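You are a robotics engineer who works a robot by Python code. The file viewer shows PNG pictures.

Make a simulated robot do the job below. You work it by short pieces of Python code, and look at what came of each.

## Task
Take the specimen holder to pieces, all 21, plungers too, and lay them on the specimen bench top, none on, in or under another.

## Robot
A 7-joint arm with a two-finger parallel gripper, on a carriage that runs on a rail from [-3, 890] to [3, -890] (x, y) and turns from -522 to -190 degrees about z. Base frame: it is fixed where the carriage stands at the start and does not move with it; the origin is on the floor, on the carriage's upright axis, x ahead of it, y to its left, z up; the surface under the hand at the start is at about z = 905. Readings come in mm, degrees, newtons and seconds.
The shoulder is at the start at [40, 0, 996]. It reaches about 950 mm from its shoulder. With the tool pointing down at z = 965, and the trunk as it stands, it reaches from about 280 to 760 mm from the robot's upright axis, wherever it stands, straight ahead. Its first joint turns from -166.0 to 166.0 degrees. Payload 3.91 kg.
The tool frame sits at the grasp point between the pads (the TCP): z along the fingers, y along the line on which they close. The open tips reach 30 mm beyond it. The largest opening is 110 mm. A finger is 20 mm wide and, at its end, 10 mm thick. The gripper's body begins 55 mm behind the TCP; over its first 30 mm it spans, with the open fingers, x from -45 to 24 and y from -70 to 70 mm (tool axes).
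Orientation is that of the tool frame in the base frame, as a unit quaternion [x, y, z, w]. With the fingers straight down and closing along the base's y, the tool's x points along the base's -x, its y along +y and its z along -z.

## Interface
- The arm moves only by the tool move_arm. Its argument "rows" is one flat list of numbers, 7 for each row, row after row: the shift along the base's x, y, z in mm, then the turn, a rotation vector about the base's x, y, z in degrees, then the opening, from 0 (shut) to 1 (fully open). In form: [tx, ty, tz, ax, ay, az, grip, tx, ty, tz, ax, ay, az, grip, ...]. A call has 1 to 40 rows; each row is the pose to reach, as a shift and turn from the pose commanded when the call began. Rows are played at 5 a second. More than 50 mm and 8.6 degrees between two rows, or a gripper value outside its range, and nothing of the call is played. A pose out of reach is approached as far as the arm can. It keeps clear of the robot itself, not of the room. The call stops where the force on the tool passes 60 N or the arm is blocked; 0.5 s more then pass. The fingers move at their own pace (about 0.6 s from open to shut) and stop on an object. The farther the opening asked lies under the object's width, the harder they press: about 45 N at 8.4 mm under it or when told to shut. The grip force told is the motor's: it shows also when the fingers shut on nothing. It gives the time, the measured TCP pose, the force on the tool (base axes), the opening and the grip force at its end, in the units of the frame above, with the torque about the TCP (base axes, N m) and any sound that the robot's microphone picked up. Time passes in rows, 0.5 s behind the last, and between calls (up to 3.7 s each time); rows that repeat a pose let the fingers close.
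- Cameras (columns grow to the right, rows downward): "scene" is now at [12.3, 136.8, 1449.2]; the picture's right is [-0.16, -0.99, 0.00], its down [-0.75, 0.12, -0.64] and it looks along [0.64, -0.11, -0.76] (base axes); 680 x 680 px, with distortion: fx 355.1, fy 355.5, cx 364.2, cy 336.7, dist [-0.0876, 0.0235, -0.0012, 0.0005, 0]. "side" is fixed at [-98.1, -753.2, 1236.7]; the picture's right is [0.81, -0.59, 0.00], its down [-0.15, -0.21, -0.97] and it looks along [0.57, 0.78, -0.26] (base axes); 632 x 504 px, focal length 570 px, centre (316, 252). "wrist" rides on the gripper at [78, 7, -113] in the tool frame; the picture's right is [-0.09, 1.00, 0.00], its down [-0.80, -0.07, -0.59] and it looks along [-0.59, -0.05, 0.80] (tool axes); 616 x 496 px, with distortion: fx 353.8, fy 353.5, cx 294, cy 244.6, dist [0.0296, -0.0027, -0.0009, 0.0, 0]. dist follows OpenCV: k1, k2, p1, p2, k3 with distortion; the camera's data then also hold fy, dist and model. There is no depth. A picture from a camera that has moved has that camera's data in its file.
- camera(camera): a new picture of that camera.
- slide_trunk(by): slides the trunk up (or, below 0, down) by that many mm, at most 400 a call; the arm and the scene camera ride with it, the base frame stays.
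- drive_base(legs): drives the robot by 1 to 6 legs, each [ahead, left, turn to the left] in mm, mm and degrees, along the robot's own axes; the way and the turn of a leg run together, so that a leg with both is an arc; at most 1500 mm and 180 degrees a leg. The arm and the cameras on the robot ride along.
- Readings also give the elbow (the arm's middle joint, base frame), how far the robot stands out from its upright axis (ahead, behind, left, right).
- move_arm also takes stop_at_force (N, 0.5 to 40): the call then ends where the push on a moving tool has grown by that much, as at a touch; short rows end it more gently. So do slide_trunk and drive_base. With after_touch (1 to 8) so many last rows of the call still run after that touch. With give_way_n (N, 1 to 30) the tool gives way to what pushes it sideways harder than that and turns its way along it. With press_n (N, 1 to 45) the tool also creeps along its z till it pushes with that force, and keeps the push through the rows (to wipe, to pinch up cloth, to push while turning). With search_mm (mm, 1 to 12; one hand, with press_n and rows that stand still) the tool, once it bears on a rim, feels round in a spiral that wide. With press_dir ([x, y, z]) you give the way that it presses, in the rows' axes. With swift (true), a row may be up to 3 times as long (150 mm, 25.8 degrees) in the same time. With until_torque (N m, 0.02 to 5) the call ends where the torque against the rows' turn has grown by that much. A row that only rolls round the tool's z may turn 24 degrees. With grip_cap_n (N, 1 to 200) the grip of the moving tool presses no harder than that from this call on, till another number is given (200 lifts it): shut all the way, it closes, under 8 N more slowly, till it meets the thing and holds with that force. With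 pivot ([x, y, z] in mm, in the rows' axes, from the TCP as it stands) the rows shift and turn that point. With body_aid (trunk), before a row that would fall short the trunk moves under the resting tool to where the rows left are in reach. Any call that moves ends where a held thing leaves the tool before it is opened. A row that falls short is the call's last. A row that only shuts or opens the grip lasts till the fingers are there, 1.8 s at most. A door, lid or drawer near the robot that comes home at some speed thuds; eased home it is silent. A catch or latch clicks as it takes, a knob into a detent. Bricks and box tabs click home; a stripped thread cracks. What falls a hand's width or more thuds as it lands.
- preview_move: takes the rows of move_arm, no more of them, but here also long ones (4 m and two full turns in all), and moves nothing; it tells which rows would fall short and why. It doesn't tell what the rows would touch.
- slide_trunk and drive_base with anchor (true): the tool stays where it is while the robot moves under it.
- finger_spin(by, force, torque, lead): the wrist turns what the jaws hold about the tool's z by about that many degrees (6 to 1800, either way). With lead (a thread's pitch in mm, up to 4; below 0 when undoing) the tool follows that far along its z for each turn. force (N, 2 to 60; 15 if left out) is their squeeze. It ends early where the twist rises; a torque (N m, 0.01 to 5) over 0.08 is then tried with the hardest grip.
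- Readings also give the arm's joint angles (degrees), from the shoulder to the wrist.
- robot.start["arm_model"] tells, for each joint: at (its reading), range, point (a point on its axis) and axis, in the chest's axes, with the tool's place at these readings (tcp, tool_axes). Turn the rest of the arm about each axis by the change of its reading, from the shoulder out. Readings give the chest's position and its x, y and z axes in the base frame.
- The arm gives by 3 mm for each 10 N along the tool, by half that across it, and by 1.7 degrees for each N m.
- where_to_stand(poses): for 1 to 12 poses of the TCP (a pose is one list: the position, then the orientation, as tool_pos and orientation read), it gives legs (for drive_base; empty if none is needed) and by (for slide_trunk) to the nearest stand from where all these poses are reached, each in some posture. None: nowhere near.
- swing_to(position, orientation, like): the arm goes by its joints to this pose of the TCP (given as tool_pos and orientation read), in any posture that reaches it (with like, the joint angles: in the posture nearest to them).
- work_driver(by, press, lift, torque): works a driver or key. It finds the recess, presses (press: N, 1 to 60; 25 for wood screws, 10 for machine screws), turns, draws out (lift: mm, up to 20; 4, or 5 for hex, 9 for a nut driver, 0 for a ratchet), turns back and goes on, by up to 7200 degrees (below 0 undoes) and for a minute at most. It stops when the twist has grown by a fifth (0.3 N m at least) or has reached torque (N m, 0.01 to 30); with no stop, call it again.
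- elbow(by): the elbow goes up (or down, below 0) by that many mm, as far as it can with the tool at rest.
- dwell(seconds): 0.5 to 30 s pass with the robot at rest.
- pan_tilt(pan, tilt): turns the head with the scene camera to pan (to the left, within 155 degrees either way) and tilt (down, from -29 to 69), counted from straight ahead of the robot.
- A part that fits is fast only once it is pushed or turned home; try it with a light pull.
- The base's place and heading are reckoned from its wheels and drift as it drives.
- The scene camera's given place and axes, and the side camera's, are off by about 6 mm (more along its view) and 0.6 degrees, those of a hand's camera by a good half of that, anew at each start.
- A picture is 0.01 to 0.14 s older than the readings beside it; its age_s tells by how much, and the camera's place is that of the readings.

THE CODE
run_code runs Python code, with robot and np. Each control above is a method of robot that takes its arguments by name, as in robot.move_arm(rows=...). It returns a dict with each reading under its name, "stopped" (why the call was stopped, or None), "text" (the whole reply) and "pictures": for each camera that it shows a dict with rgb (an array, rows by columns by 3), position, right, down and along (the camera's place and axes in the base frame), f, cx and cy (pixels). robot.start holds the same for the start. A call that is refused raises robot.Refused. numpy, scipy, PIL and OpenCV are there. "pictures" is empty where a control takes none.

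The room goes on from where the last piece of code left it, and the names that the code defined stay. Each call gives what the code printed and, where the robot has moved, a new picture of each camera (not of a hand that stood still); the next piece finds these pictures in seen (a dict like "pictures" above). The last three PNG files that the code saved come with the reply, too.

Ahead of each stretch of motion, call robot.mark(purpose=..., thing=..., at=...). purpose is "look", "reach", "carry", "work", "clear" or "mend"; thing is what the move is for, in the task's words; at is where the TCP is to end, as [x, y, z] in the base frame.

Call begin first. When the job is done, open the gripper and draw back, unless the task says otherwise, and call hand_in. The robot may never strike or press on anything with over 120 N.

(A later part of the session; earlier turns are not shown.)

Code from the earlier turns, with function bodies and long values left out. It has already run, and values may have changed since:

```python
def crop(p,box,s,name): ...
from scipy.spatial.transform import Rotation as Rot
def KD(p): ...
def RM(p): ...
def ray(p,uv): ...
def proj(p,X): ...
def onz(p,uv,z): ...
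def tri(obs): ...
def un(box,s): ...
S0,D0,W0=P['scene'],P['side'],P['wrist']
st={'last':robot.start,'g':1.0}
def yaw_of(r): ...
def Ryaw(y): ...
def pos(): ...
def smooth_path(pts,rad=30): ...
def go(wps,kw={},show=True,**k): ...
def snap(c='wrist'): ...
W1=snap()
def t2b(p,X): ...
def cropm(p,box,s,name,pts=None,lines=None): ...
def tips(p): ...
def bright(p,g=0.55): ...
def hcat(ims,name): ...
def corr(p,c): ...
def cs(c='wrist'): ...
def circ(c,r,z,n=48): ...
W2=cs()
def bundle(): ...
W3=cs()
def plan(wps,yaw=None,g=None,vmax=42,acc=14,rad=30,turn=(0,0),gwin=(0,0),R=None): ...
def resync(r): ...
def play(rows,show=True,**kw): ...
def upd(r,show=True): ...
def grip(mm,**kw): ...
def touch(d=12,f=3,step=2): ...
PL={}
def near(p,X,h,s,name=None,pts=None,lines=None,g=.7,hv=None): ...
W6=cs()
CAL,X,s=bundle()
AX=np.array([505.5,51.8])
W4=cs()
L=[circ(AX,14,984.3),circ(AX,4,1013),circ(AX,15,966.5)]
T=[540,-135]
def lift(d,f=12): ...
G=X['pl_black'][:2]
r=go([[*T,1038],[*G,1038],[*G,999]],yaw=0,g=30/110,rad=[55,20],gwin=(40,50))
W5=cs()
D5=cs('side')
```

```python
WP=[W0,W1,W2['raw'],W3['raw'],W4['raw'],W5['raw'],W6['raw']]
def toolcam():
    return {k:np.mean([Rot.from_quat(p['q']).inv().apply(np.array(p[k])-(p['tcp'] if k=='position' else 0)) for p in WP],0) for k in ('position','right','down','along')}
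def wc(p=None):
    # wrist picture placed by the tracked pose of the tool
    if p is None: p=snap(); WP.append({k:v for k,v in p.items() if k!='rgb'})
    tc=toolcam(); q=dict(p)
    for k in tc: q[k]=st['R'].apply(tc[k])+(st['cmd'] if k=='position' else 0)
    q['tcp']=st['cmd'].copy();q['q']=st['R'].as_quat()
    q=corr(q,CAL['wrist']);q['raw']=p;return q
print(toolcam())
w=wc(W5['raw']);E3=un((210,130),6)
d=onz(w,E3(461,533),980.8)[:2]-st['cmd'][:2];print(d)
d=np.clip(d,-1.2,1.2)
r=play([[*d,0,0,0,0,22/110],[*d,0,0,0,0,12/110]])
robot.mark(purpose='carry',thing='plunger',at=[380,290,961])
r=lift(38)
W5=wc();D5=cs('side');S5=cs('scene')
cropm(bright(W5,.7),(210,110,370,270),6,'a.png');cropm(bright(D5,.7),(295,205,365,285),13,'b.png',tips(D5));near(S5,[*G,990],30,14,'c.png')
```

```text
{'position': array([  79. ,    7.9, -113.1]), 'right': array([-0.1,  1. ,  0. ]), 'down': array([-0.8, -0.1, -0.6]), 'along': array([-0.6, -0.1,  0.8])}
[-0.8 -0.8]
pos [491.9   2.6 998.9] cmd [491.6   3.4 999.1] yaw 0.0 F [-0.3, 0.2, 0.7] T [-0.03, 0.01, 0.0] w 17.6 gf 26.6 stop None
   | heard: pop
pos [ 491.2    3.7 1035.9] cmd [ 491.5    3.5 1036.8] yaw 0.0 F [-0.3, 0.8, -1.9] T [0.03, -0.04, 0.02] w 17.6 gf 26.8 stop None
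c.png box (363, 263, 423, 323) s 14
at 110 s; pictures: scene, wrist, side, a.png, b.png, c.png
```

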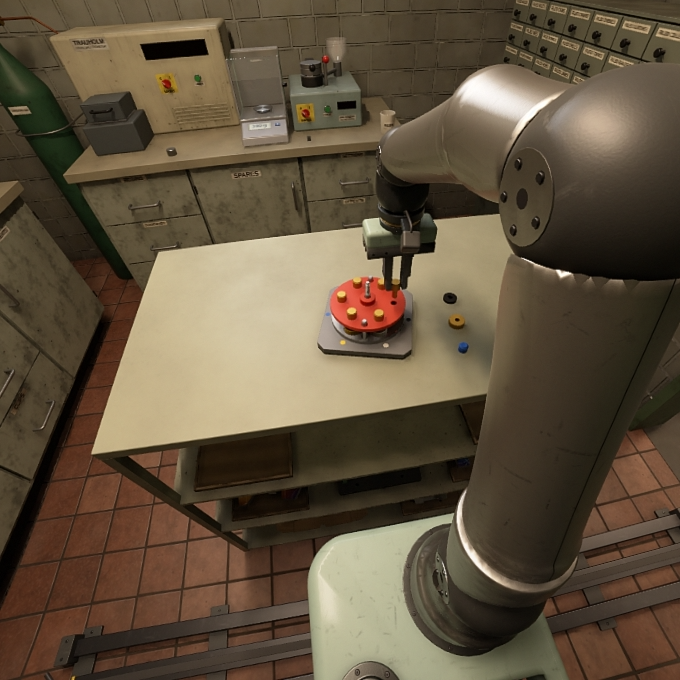

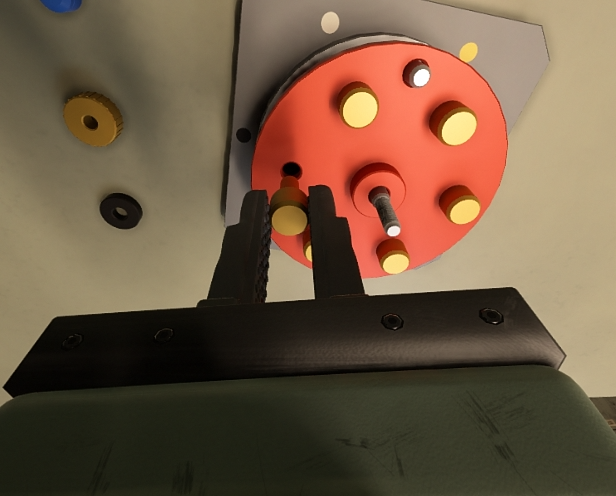

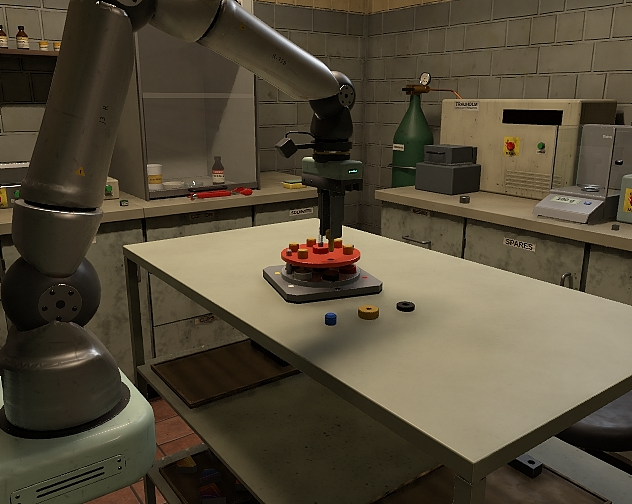

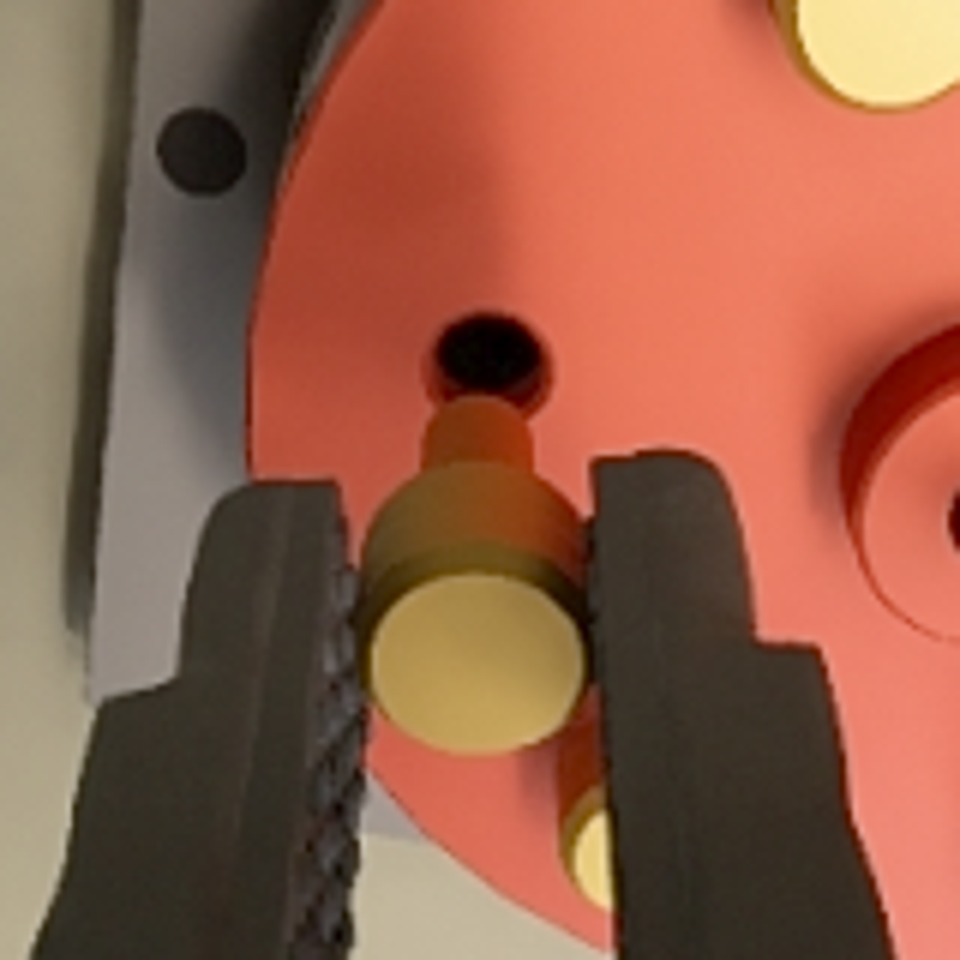

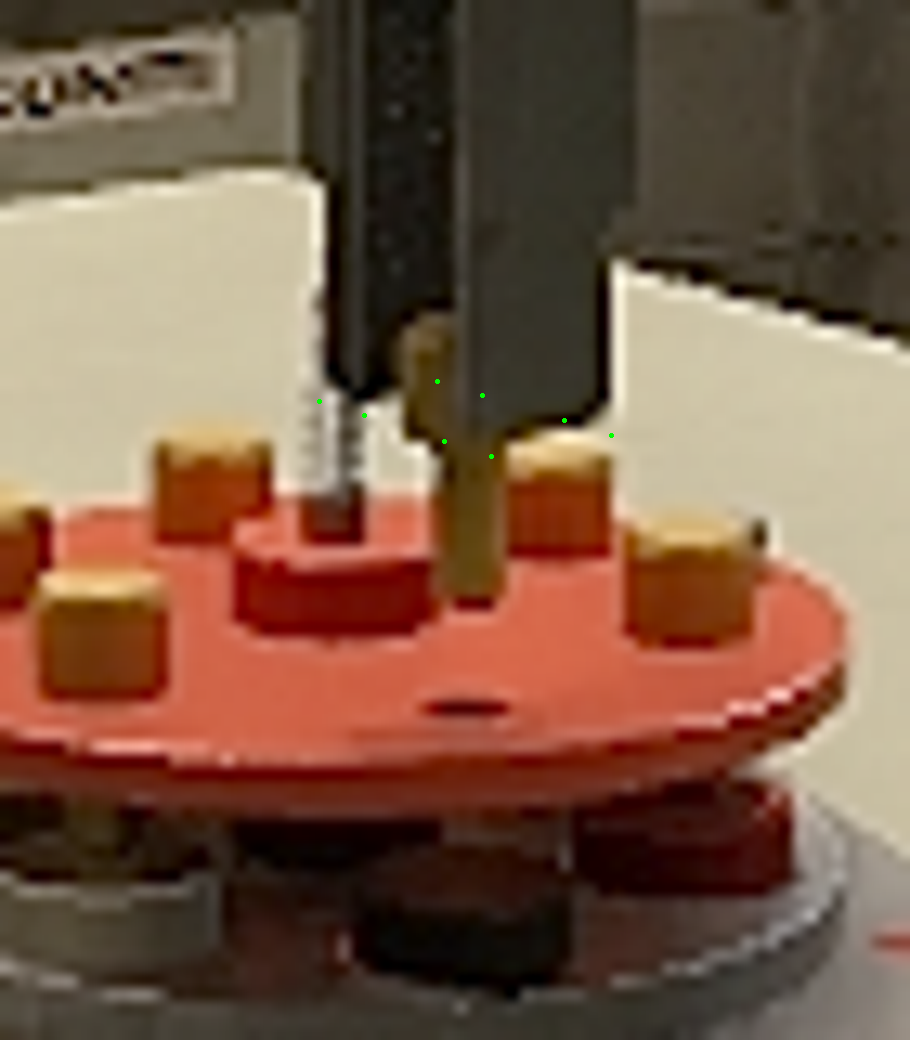

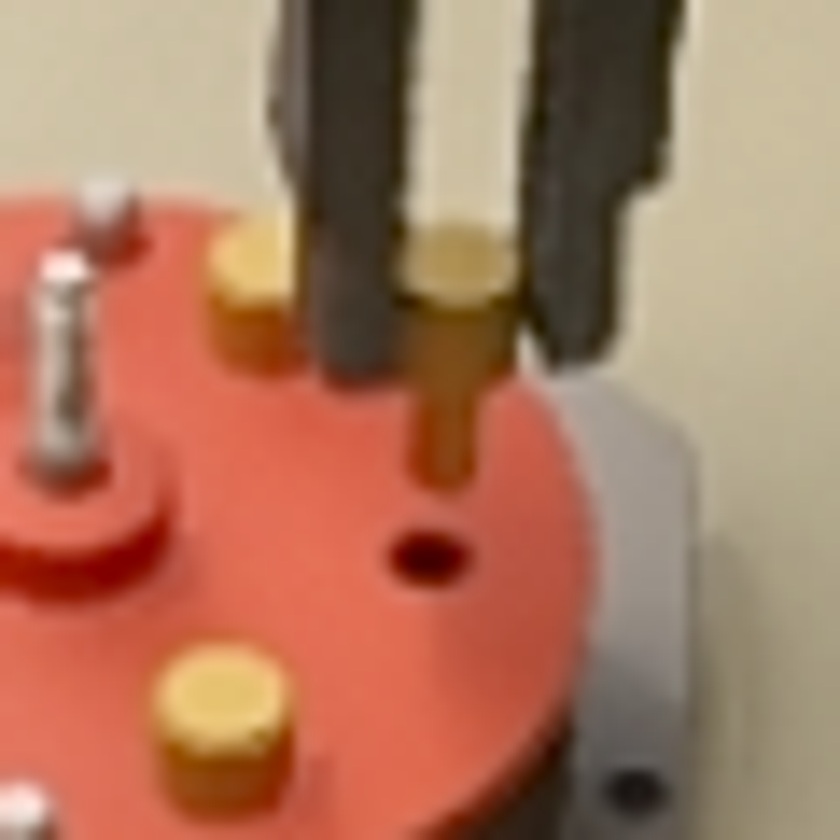

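```python
T=[450,350];PL['pl1']=T
c=st['cmd']
r=go([[c[0],c[1],1078],[*T,1072],[*T,965]],yaw=0,rad=[35,80])
r=touch(10,2,1.5)
W5=wc();D5=cs('side');S5=cs('scene')
cropm(bright(W5,.7),(210,110,370,270),6,'a.png');hcat([near(D5,[*T,925],22,14),near(S5,[*T,925],22,14)],'b.png')
```

```text
pos [448.5 350.6 964.9] cmd [449.6 350.1 965. ] yaw 0.0 F [0.7, 0.5, 0.1] T [-0.02, 0.01, 0.06] w 17.6 gf 27.4 stop None
pos [450.  350.9 963.2] cmd [450.  350.9 963.2] yaw 0.0 F [0.0, -0.4, 0.3] T [-0.01, -0.01, 0.02] w 17.6 gf 27.1 stop stopped in row 4: the force on the tool changed by as much as was asked; the commanded pose now lies on the row's line, as far along as the tool got
   | stopped in row 4: the force on the tool changed by as much as was asked; the commanded pose now lies on the row's line, as far along as the tool got
None box (197, 223, 241, 267) s 14
None box (192, 336, 236, 380) s 14
at 115 s; pictures: scene, wrist, side, a.png, b.png
```

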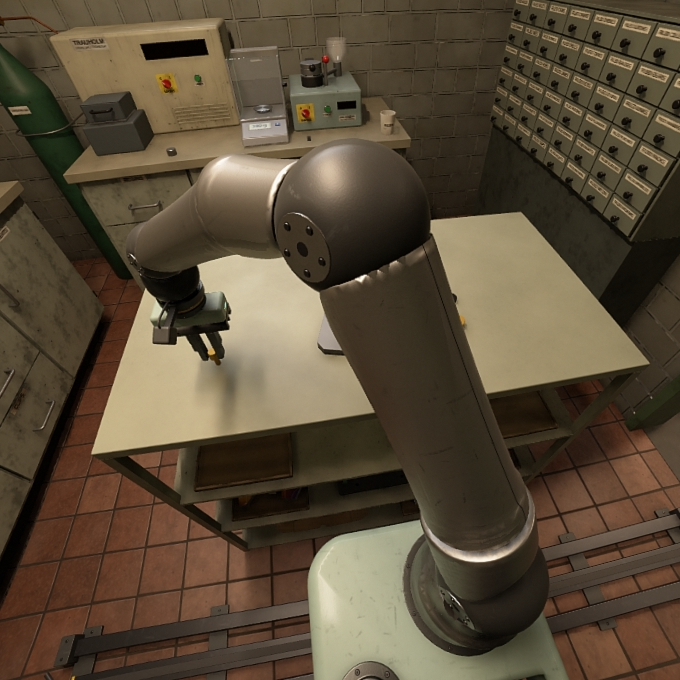

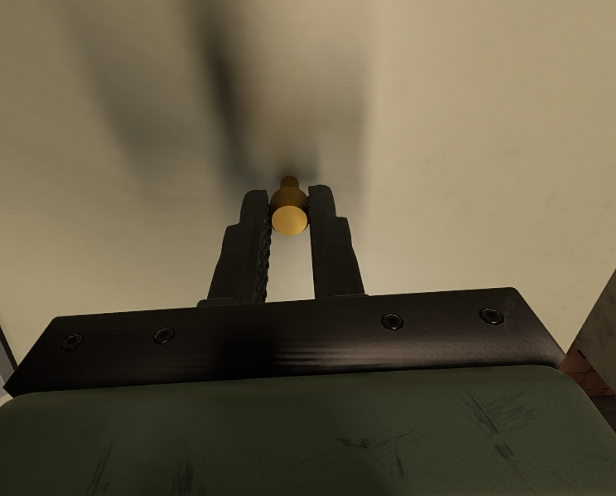

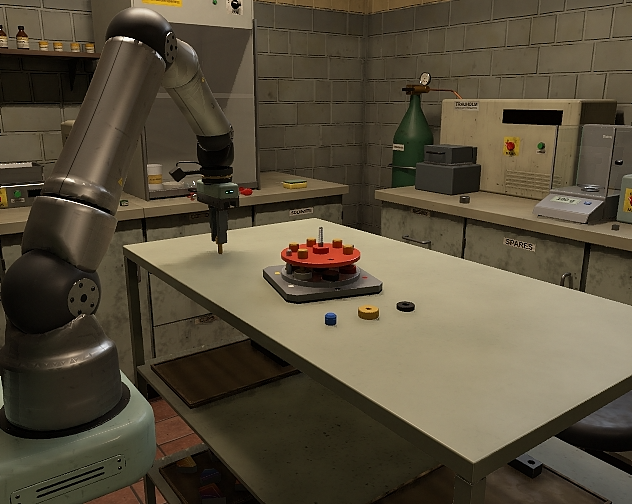

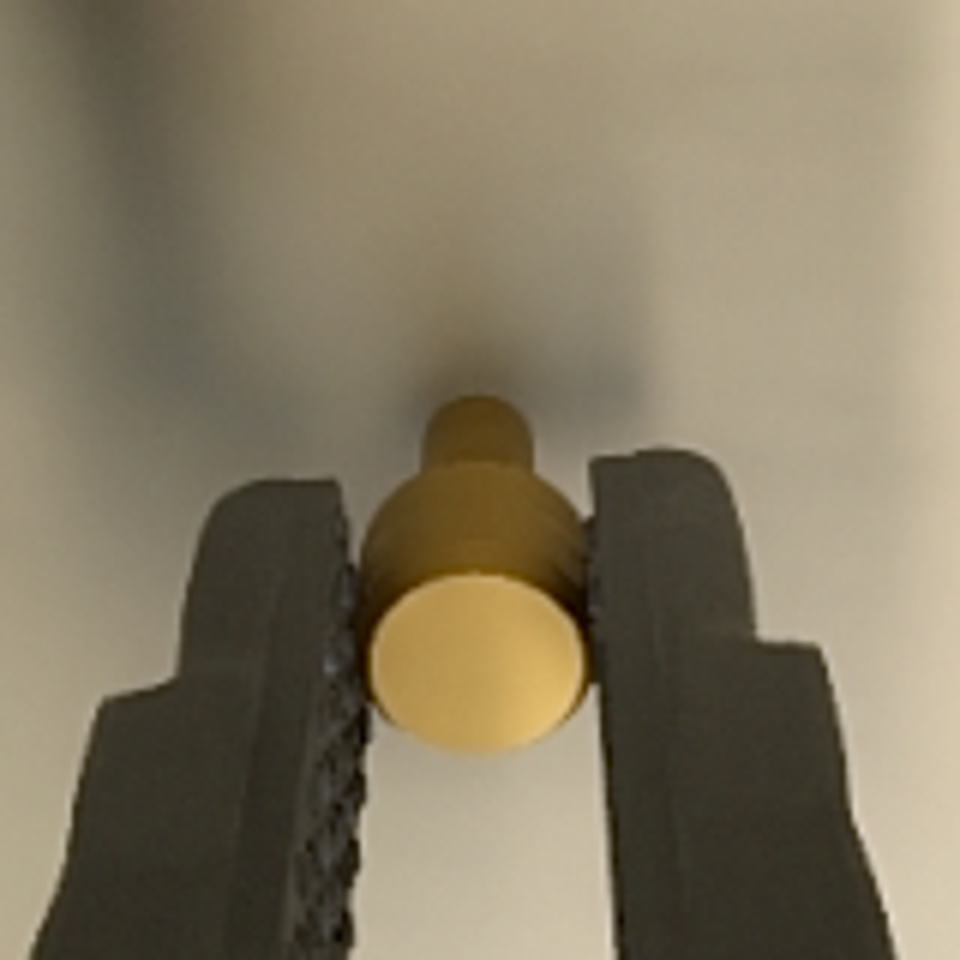

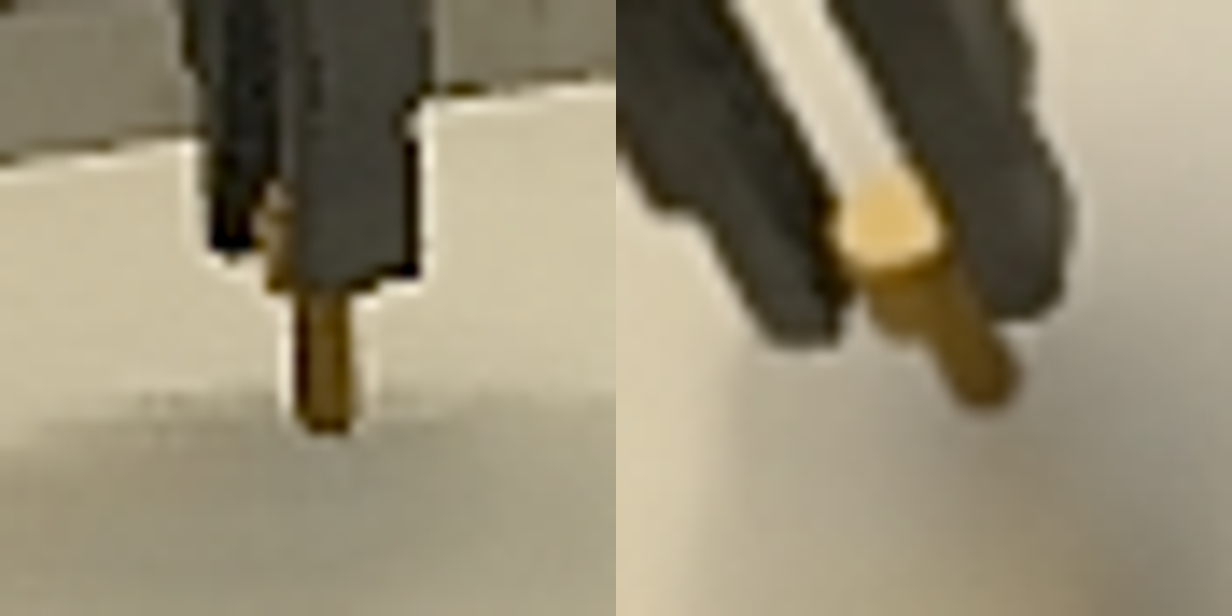

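```python
st['R']=Ryaw(0)
r=touch(6,3.5,1)
print(r['text'])
W5=wc();D5=cs('side');S5=cs('scene')
cropm(bright(W5,.7),(210,110,370,270),6,'a.png');hcat([near(D5,[*T,925],22,14,pts=[[*T,904.5]]),near(S5,[*T,925],22,14,pts=[[*T,904.5]])],'b.png')
```

```text
pos [450.  350.9 963.2] cmd [450.  350.9 963.2] yaw 0.0 F [0.4, 0.6, 0.7] T [0.03, -0.02, 0.03] w 17.6 gf 27.3 stop stopped in row 4: the force on the tool changed by as much as was asked; the commanded pose now lies on the row's line, as far along as the tool got
   | stopped in row 4: the force on the tool changed by as much as was asked; the commanded pose now lies on the row's line, as far along as the tool got
clock: 116.0
tool_pos: [450.0, 350.9, 963.2]
orientation: [0.0, 1.0, 0.001, 0.001]
force: [0.4, 0.6, 0.7]
wrist_torque: [0.03, -0.02, 0.03]
width: 17.6
gripper_force: 27.3
joint angles: [-28.8, 28.2, 15.9, 92.9, -8.6, 60.0, 47.2]
elbow: [222.2, 111.5, 1312.6]
joints allow a turn about the tool's z of: [180.0, -260.0]
trunk travel left (down, up): [-441.0, 149.0]
robot x, y, heading: [-2.1, 1.2, -0.1]
stands out: [506.0, 209.0, 1100.0, 1100.0]
chest position: [-0.0, -0.1, 996.7]
chest axes: [[1.0, 0.0, 0.0], [0.0, 1.0, 0.0], [0.0, 0.0, 1.0]]
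head pan, tilt: [-9.4, 49.9]
stopped in row 4: the force on the tool changed by as much as was asked; the commanded pose now lies on the row's line, as far along as the tool got
None box (197, 223, 241, 267) s 14
None box (192, 336, 236, 380) s 14
at 116 s; pictures: scene, wrist, side, a.png, b.png
```

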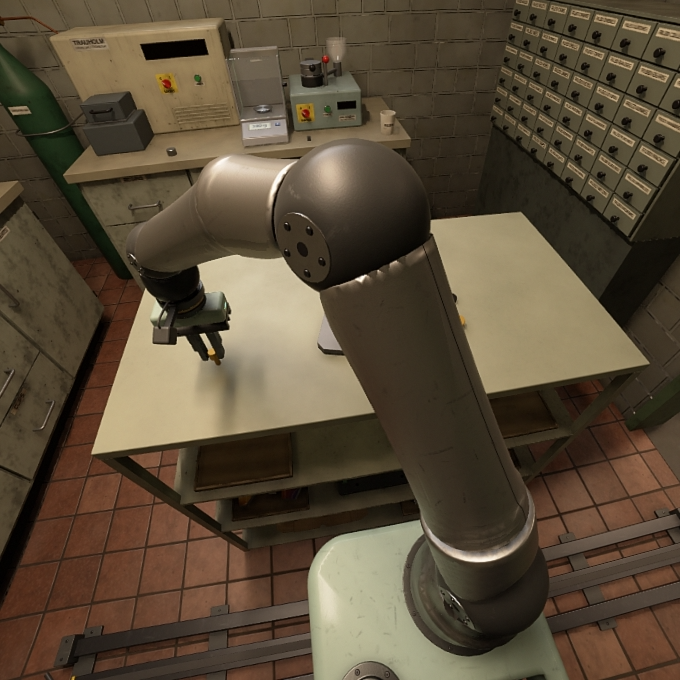

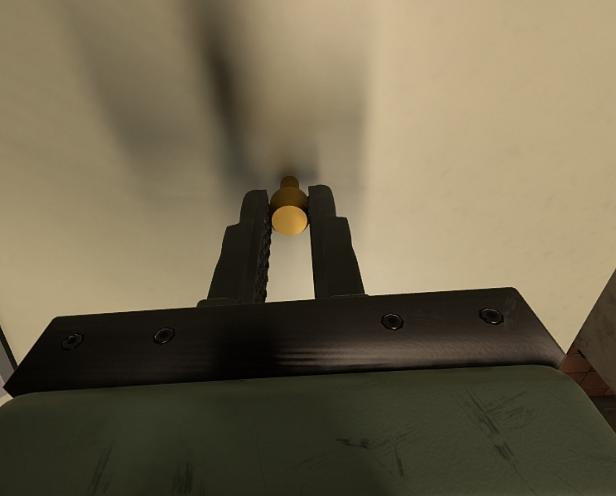

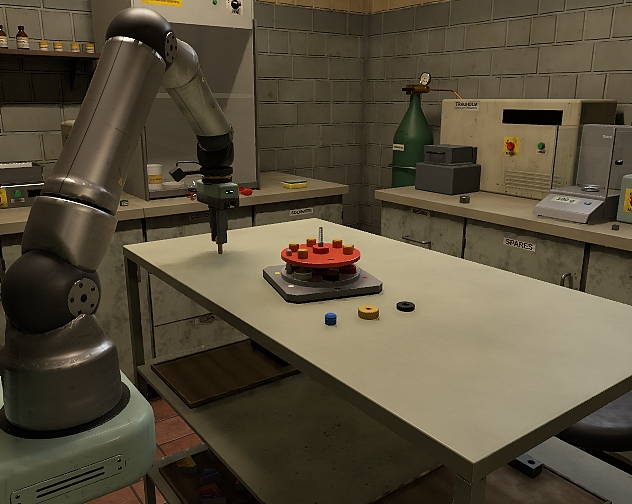

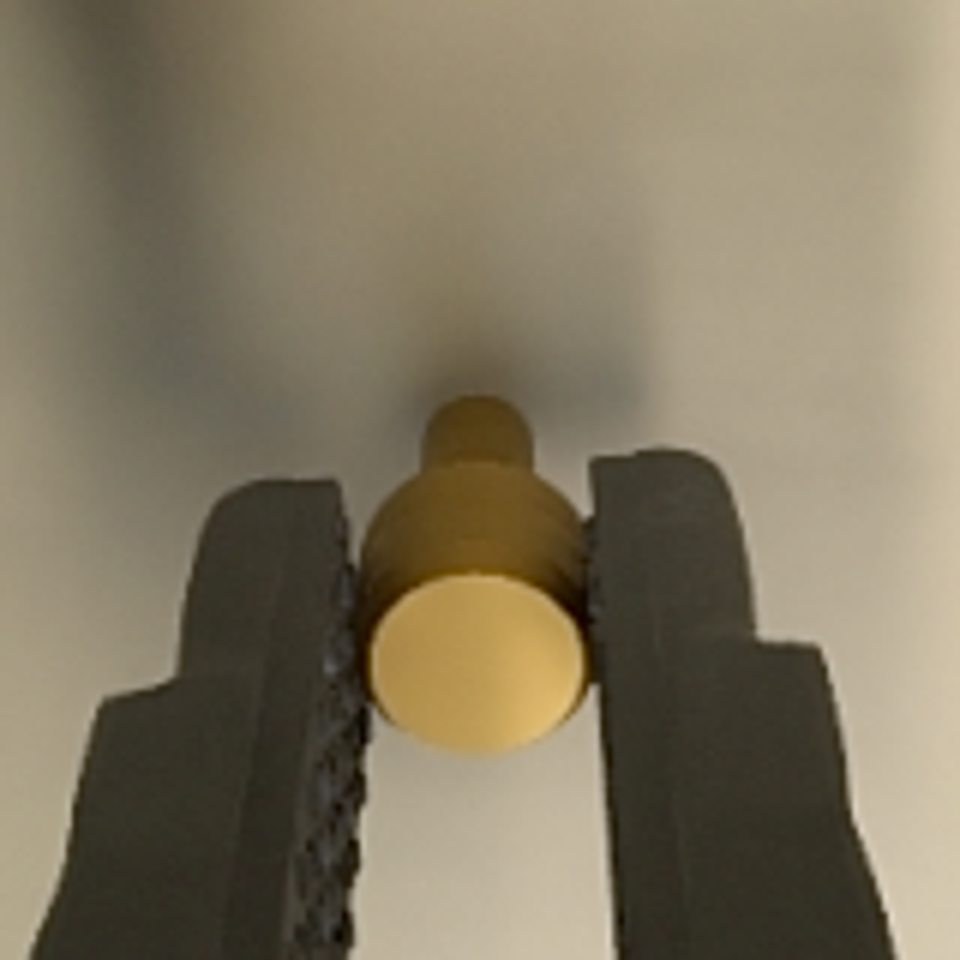

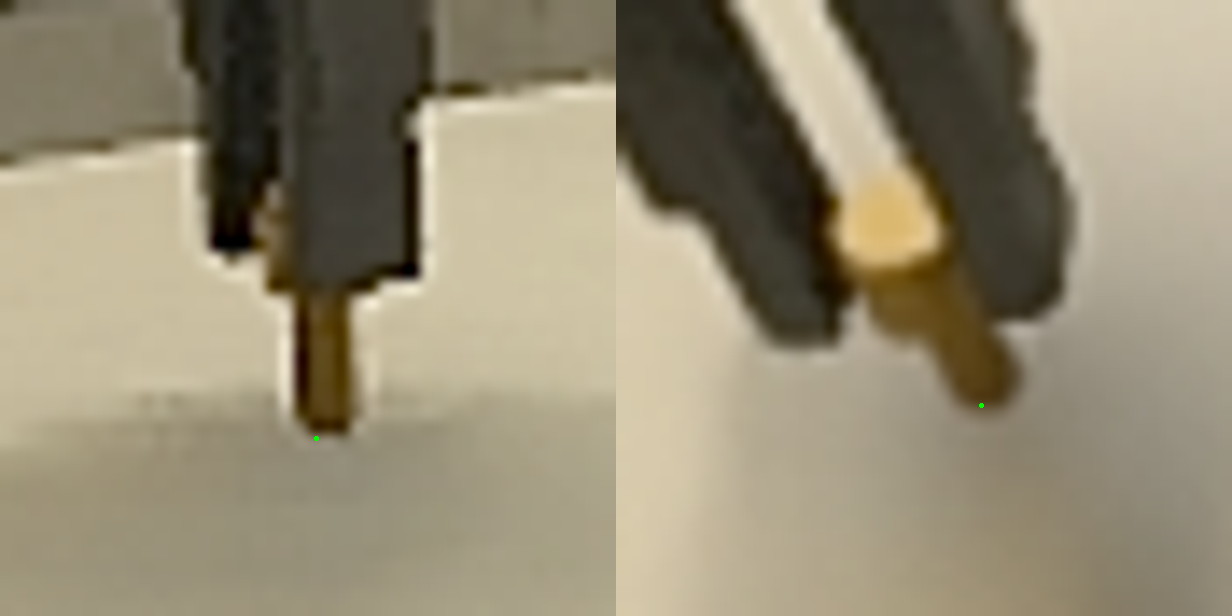

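```python
st['R']=Ryaw(0);st['cmd']=np.array([449.8,350.4,962.4])
robot.mark(purpose='clear',thing='plunger',at=[*T,963])
r=play([[0,0,0,0,0,0,w/110] for w in (18,23,30)])
W5=wc();D5=cs('side');S5=cs('scene')
cropm(bright(W5,.7),(210,110,370,270),6,'a.png')
```

```text
pos [449.9 350.9 963.2] cmd [449.8 350.5 962.6] yaw 0.0 F [0.0, -0.4, 0.1] T [0.0, 0.03, -0.03] w 29.6 gf 0.1 stop None
   | mean force: [0.08, 0.29, 0.1]
at 117 s; pictures: scene, wrist, side, a.png
```

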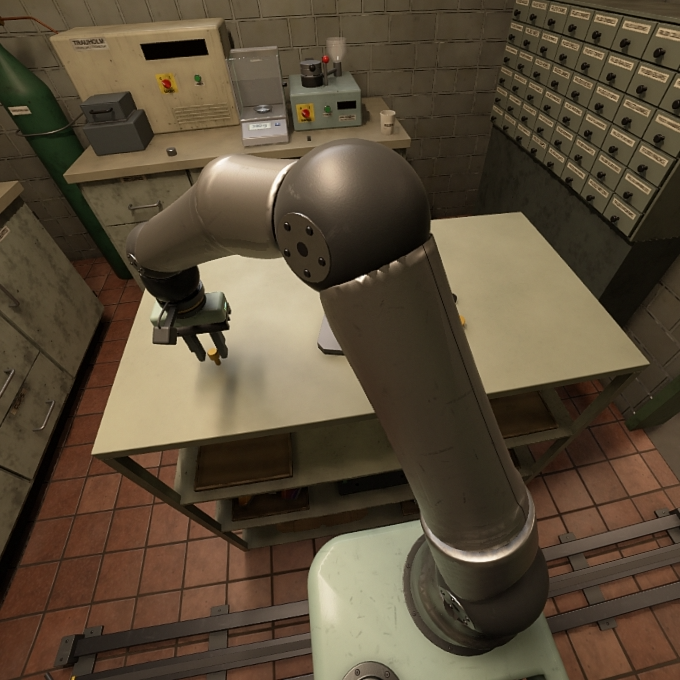

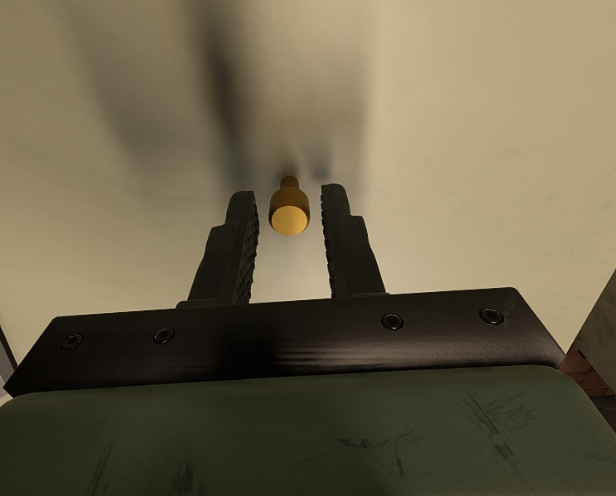

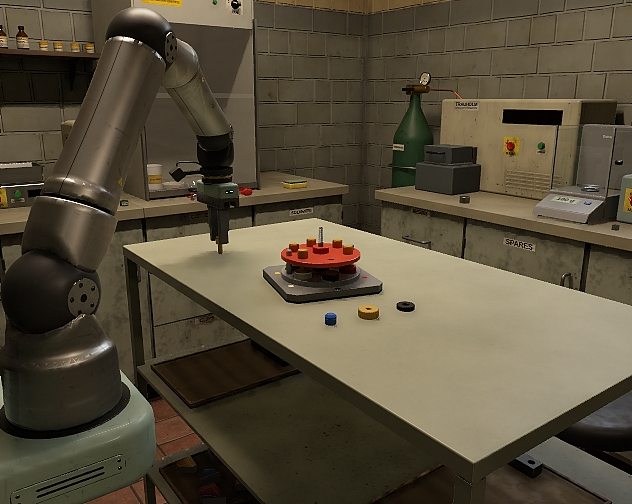

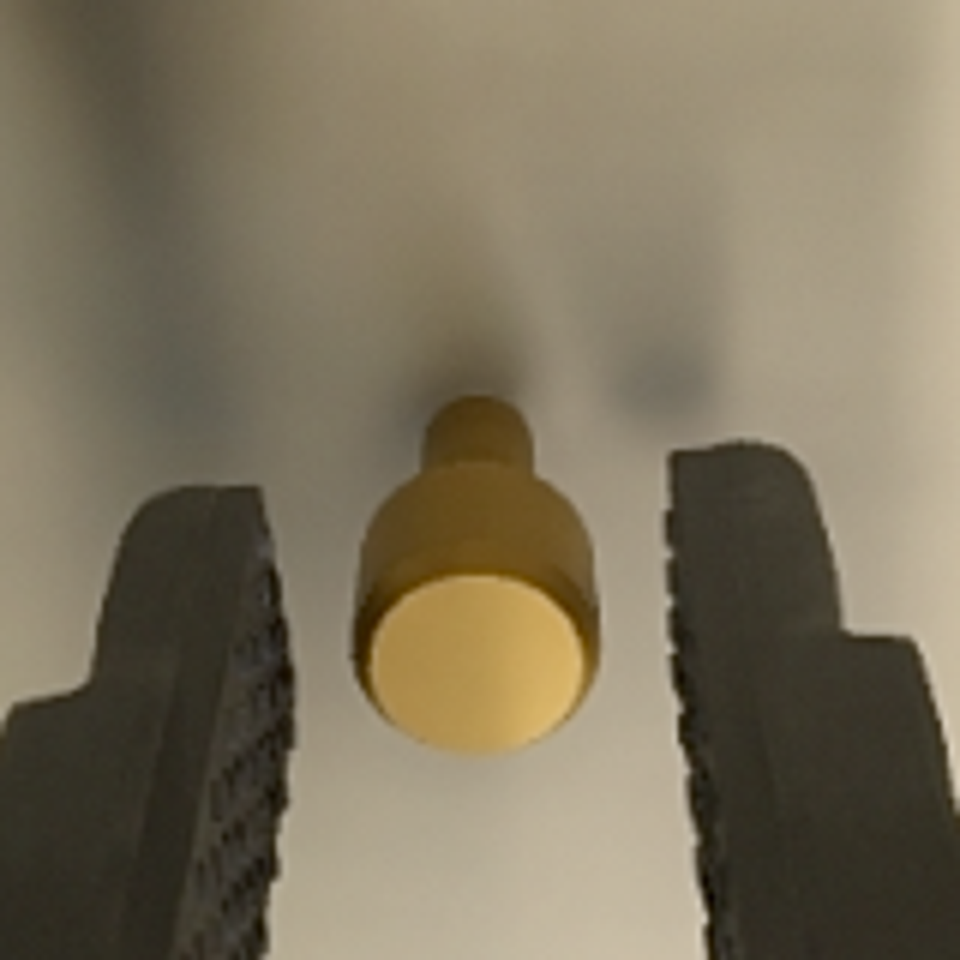

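```python
OB={'stud':(*AX,5,1013),'hub':(*AX,15,977),'plate':(*AX,73,966.5),'disc':(*AX,73,931),'base':(*AX,118,922),'pin_near':(*X['pin_near'][:2],5.5,976),'pin_far':(*X['pin_far'][:2],5.5,976),
    'cap':(400,-115,9,922),'nut':(470,-125,16,917),'washer':(540,-135,15,913),'pl1':(450,350,9.5,945)}
for k in ('pl_yellow','pl_blue','pl_far','pl_white','pl_red'): OB[k]=(*X[k][:2],9.5,981)
def clearance(rows,held=None,skip=()):
    rr=np.vstack([[0,0,0,0,0,0,st['g']],rows]); t=np.linspace(0,len(rr)-1,8*len(rr))
    rr=np.c_[[np.interp(t,np.arange(len(rr)),rr[:,j]) for j in range(7)]].T; best={}
    for row in rr:
        p=st['cmd']+row[:3]; Ri=(Rot.from_rotvec(row[3:6],degrees=True)*st['R']).inv(); w=(st['last']['width'] if held else row[6]*110)/2
        for k,(x,y,rad,zt) in OB.items():
            if k in skip: continue
            q=Ri.apply([x-p[0],y-p[1],0]); ds=[]
            for (x0,x1,y0,y1,zb) in ((-10,10,w,w+10,-30),(-11,11,w,w+16,0),(-45,24,0,70,55)):
                h=np.hypot(max(x0-q[0],0,q[0]-x1),max(y0-abs(q[1]),0,abs(q[1])-y1))-rad; ds.append(max(h,p[2]+zb-zt))
            for hr,hz in held or []: ds.append(max(np.hypot(q[0],q[1])-rad-hr,p[2]-hz-zt))
            best[k]=min(best.get(k,1e9),min(ds))
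    return sorted((round(float(v),1),k) for k,v in best.items())[:4]
def goc(wps,held=None,skip=(),mn=2,kw={},**k):
    rows=plan(wps,**k); c=clearance(rows,held,skip); print('  clr',c); assert c[0][0]>=mn
    r=play(rows,**kw); assert not r['stopped']; return r
def setdown(T,yaw,d=9,f=2.5,step=1.5):
    xy=st['cmd'][:2].copy();R=st['R']
    r=touch(d,f,step); assert r['stopped']; st['R']=R; st['cmd'][:2]=0.75*xy+0.25*st['cmd'][:2]; return r
def wcrop(): return cropm(bright(wc(),.7),(220,150,360,270),3,None)
def plunger(k,T,yaw,zin,zout):
    G=X[k][:2]+[-.3,-.3]; c=st['cmd'].copy(); ims=[]
    robot.mark(purpose='reach',thing='plunger',at=[*G,999])
    goc([[c[0],c[1],zin],[*G,zin],[*G,999]],yaw=yaw,g=30/110,rad=[zin-c[2]-22,zin-1019],turn=(25,30)); ims.append(wcrop())
    r=grip(12); assert 16<r['width']<20; del OB[k]
    robot.mark(purpose='carry',thing='plunger',at=[*T,962])
    r=lift(33); assert not r['stopped']
    goc([[*G,zout],[*T,zout],[*T,966]],held=[(5,57),(9.5,33)],yaw=yaw,rad=[zout-1032,60])
    setdown(T,yaw); ims.append(wcrop())
    robot.mark(purpose='clear',thing='plunger',at=[*T,962])
    play([[0,0,0,0,0,0,w/110] for w in (18,23,30)]); ims.append(wcrop())
    OB['set_'+k]=(*T,9.5,945);PL[k]=T
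    return ims
hcat(plunger('pl_yellow',[520,350],0,1040,1052),'a.png')
```

```text
clr [(2.5, 'plate'), (5.0, 'pl1'), (5.2, 'pl_yellow'), (7.4, 'pin_near')]
pos [469.6  85.5 997.8] cmd [470.2  86.6 998.7] yaw 0.0 F [0.1, 0.0, 0.2] T [0.05, -0.02, 0.0] w 29.6 gf 0.0 stop None
pos [470.  86. 998.] cmd [470.1  86.4 998.5] yaw -0.0 F [-1.3, 1.1, -0.2] T [0.02, 0.04, 0.03] w 17.7 gf 26.4 stop None
   | mean force: [-0.46, 1.1, 0.19]
   | heard: pop
pos [ 470.2   87.7 1033. ] cmd [ 470.1   86.7 1031.9] yaw 0.0 F [-0.9, -0.3, 0.2] T [0.0, 0.0, 0.01] w 17.7 gf 27.3 stop None
  clr [(8.4, 'plate'), (18.8, 'pin_near'), (20.9, 'pl_white'), (21.4, 'stud')]
pos [519.5 350.  966.8] cmd [519.9 350.  966.2] yaw 0.0 F [0.5, -0.1, 0.5] T [-0.01, 0.0, 0.0] w 17.7 gf 26.6 stop None
pos [520.  350.1 961. ] cmd [520.  350.1 961. ] yaw 0.0 F [-0.1, -0.8, -0.6] T [0.0, 0.01, 0.01] w 17.7 gf 27.1 stop stopped in row 5: the force on the tool changed by as much as was asked; the commanded pose now lies on the row's line, as far along as the tool got
   | stopped in row 5: the force on the tool changed by as much as was asked; the commanded pose now lies on the row's line, as far along as the tool got
pos [520. 350. 961.] cmd [519.9 350.  961. ] yaw 0.0 F [0.1, 0.3, -0.2] T [0.05, 0.01, -0.01] w 30.0 gf 0.1 stop None
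   | mean force: [0.02, -0.15, 0.1]
at 128 s; pictures: scene, wrist, side, a.png
```

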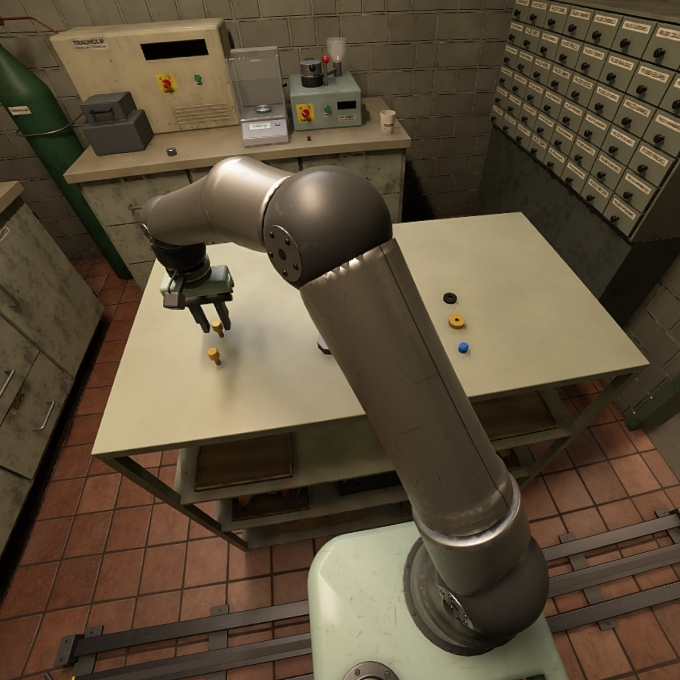

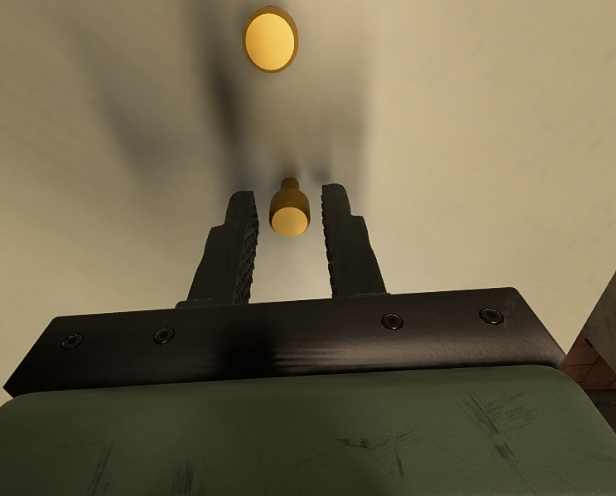

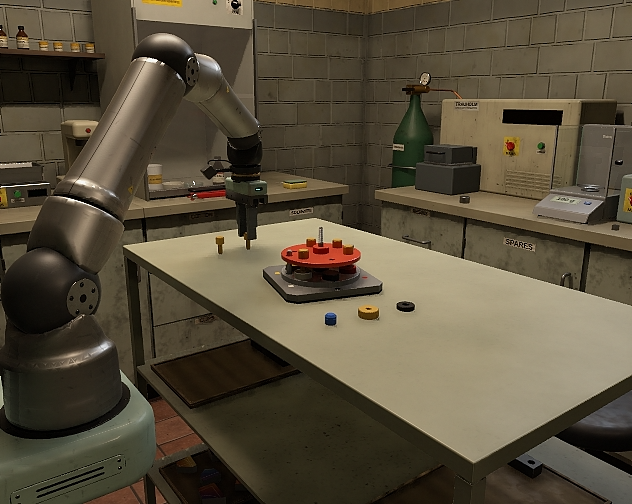

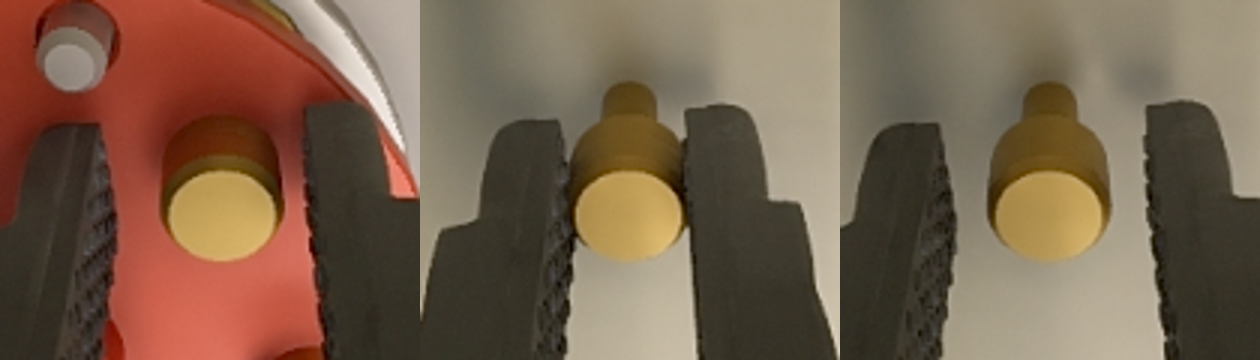

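```python
from scipy import ndimage as ndi
def head_off(w):
    a=np.asarray(w['rgb']).astype(float); a=ndi.gaussian_filter(a,(.8,.8,0))
    m=(a[...,1]/(a[...,0]+1)>.6)&(a[...,2]/(a[...,1]+1)<.72)&(a[...,0]>110)
    m[:212]=0;m[232:]=0;m[:,:260]=0;m[:,322:]=0
    lab,n=ndi.label(m); l=lab[221,290]
    if l==0: return 0.
    ys,xs=np.nonzero(lab==l)
    if not 30<np.ptp(xs)<44: return 0.
    return float(np.clip((xs.mean()-289.3)/2.3,-3,3))
def plunger(k,T,yaw,zin,zout):
    G=X[k][:2]+[-.3,0]; c=st['cmd'].copy(); ims=[]
    robot.mark(purpose='reach',thing='plunger',at=[*G,999.5])
    goc([[c[0],c[1],zin],[*G,zin],[*G,999.5]],yaw=yaw,g=30/110,rad=[zin-c[2]-22,min(zin-1019,30)],turn=(25,30)); ims.append(wcrop())
    e=head_off(wc()); print('  off',round(e,1)); d=st['R'].apply([0,e,0])
    r=play([[*d,0,0,0,23/110],[*d,0,0,0,12/110]]); assert 16<r['width']<20; del OB[k]
    robot.mark(purpose='carry',thing='plunger',at=[*T,962])
    r=lift(33); assert not r['stopped']
    c=st['cmd'].copy()
    goc([[c[0],c[1],zout],[*T,zout],[*T,966]],held=[(5,57),(9.5,33)],yaw=yaw,rad=[min(zout-1032,30),60])
    setdown(T,yaw,10.5); ims.append(wcrop())
    robot.mark(purpose='clear',thing='plunger',at=[*T,962])
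    play([[0,0,0,0,0,0,w/110] for w in (18,23,30)]); ims.append(wcrop())
    OB['set_'+k]=(*T,9.5,945);PL[k]=T
    return ims
def stands():
    w=wc();a=np.asarray(w['rgb']).astype(float)[214:227,280:299].mean((0,1)); print('  head colour',a); return a[2]/a[1]<.65
hcat(plunger('pl_blue',[590,350],0,1040,1052),'a.png')
if stands(): hcat(plunger('pl_red',[590,285],0,1062,1075),'b.png')
```

```text
clr [(3.0, 'plate'), (5.2, 'pl_blue'), (5.5, 'set_pl_yellow'), (7.8, 'hub')]
pos [ 517.9   98.8 1000.8] cmd [518.5  99.2 999.8] yaw 0.0 F [-0.4, 0.6, 0.4] T [-0.01, -0.02, 0.01] w 30.0 gf 0.1 stop None
  off 0.7
pos [518.  100.8 999.2] cmd [518.4 100.2 999.7] yaw 0.0 F [-0.2, 0.8, 0.1] T [0.01, 0.02, 0.02] w 17.4 gf 25.6 stop None
pos [ 518.9  101.  1005.1] cmd [ 518.9  101.  1005.1] yaw 0.0 F [-0.3, 0.1, -0.3] T [0.01, 0.0, -0.01] w 17.4 gf 26.7 stop stopped in row 4: the force on the tool changed by as much as was asked; the commanded pose now lies on the row's line, as far along as the tool got
   | heard: pop
   | stopped in row 4: the force on the tool changed by as much as was asked; the commanded pose now lies on the row's line, as far along as the tool got
Traceback (most recent call last):
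  File "code24", line 29, in <module>
    hcat(plunger('pl_blue',[590,350],0,1040,1052),'a.png')
         ~~~~~~~^^^^^^^^^^^^^^^^^^^^^^^^^^^^^^^^^
  File "code24", line 19, in plunger
    r=lift(33); assert not r['stopped']
                       ^^^^^^^^^^^^^^^^
AssertionError
at 133 s; pictures: scene, wrist, side
```

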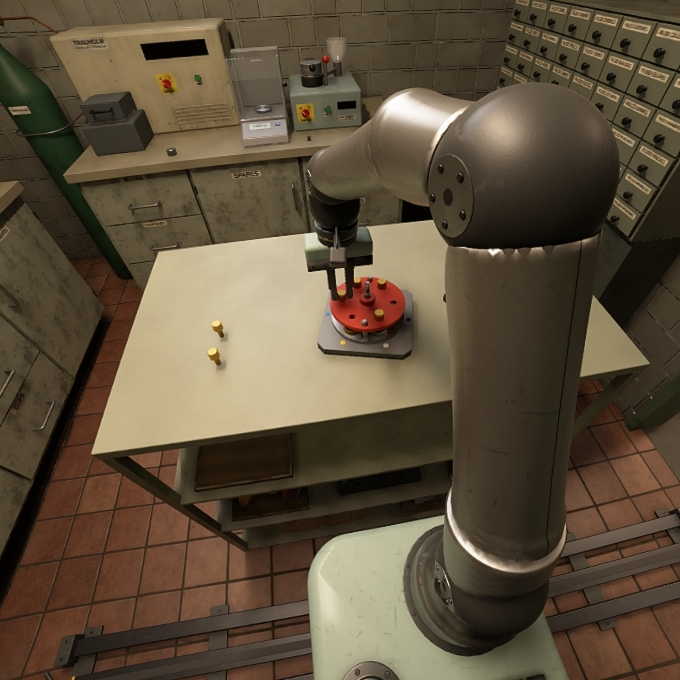

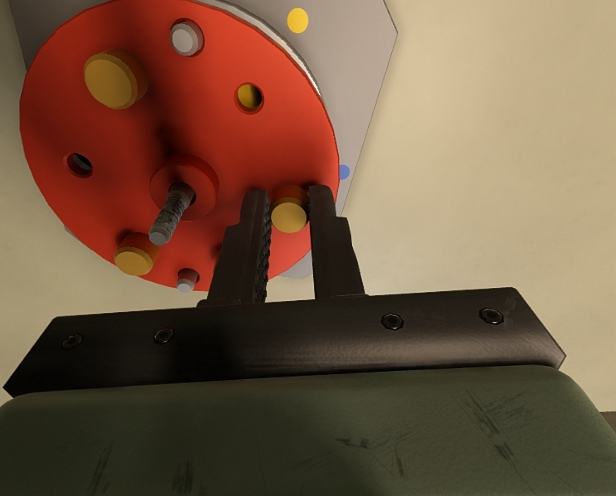

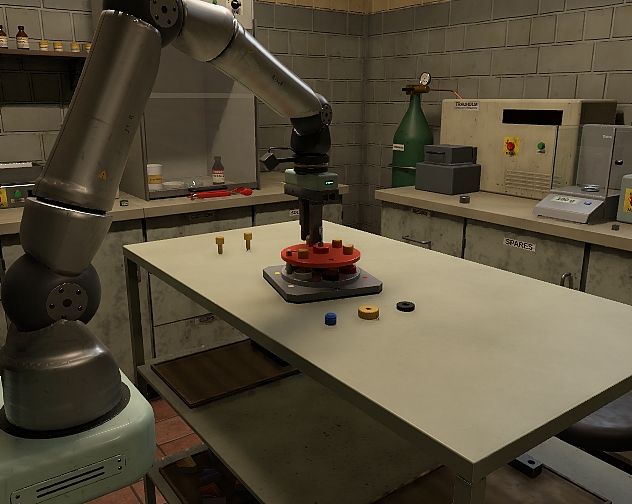

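```python
def pl_finish(k,T,yaw,zout,ims):
    c=st['cmd'].copy()
    goc([[c[0],c[1],zout],[*T,zout],[*T,966]],held=[(5,57),(9.5,33)],yaw=yaw,rad=[min(zout-1032,30),60])
    setdown(T,yaw,10.5); ims.append(wcrop())
    robot.mark(purpose='clear',thing='plunger',at=[*T,962])
    play([[0,0,0,0,0,0,w/110] for w in (18,23,30)]); ims.append(wcrop())
    OB['set_'+k]=(*T,9.5,945);PL[k]=T
    return ims
def plunger(k,T,yaw,zin,zout):
    G=X[k][:2]+[-.3,0]; c=st['cmd'].copy(); ims=[]
    robot.mark(purpose='reach',thing='plunger',at=[*G,999.2])
    goc([[c[0],c[1],zin],[*G,zin],[*G,999.2]],yaw=yaw,g=30/110,rad=[zin-c[2]-22,min(zin-1019,30)],turn=(25,30)); ims.append(wcrop())
    e=head_off(wc()); print('  off',round(e,1)); d=st['R'].apply([0,e,0])
    r=play([[*d,0,0,0,23/110],[*d,0,0,0,10/110]]); assert 16<r['width']<20; del OB[k]
    robot.mark(purpose='carry',thing='plunger',at=[*T,962])
    r=lift(33,24); assert not r['stopped']
    return pl_finish(k,T,yaw,zout,ims)
st['R']=Ryaw(0);st['cmd'][:2]=[518.5,100.4]
r=lift(28,15); assert not r['stopped']
D5=cs('side');cropm(bright(D5,.7),(275,205,365,295),10,'b.png',tips(D5))
hcat(pl_finish('pl_blue',[590,350],0,1052,[wcrop()]),'a.png')
```

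```text
pos [ 519.8  101.9 1033.2] cmd [ 518.8  100.8 1033.1] yaw 0.0 F [-0.1, -0.5, -0.6] T [0.0, 0.0, 0.01] w 17.4 gf 27.2 stop None
  clr [(9.6, 'plate'), (20.1, 'stud'), (22.1, 'pl_far'), (26.1, 'hub')]
pos [590.3 349.8 966.4] cmd [590.1 349.9 966.1] yaw 0.0 F [0.1, -0.6, -0.1] T [0.03, -0.03, -0.01] w 17.4 gf 26.6 stop None
pos [590.2 348.7 964.3] cmd [590.2 348.7 964.3] yaw 0.0 F [-0.7, -1.0, -0.6] T [0.01, 0.02, -0.03] w 17.4 gf 27.1 stop stopped in row 3: the force on the tool changed by as much as was asked; the commanded pose now lies on the row's line, as far along as the tool got
   | stopped in row 3: the force on the tool changed by as much as was asked; the commanded pose now lies on the row's line, as far along as the tool got
pos [590.3 348.6 964.3] cmd [590.2 349.4 964.3] yaw 0.0 F [0.8, 0.0, 0.6] T [0.01, -0.03, 0.02] w 29.8 gf 0.0 stop None
   | mean force: [0.0, 0.18, 0.23]
at 139 s; pictures: scene, wrist, side, b.png, a.png
```

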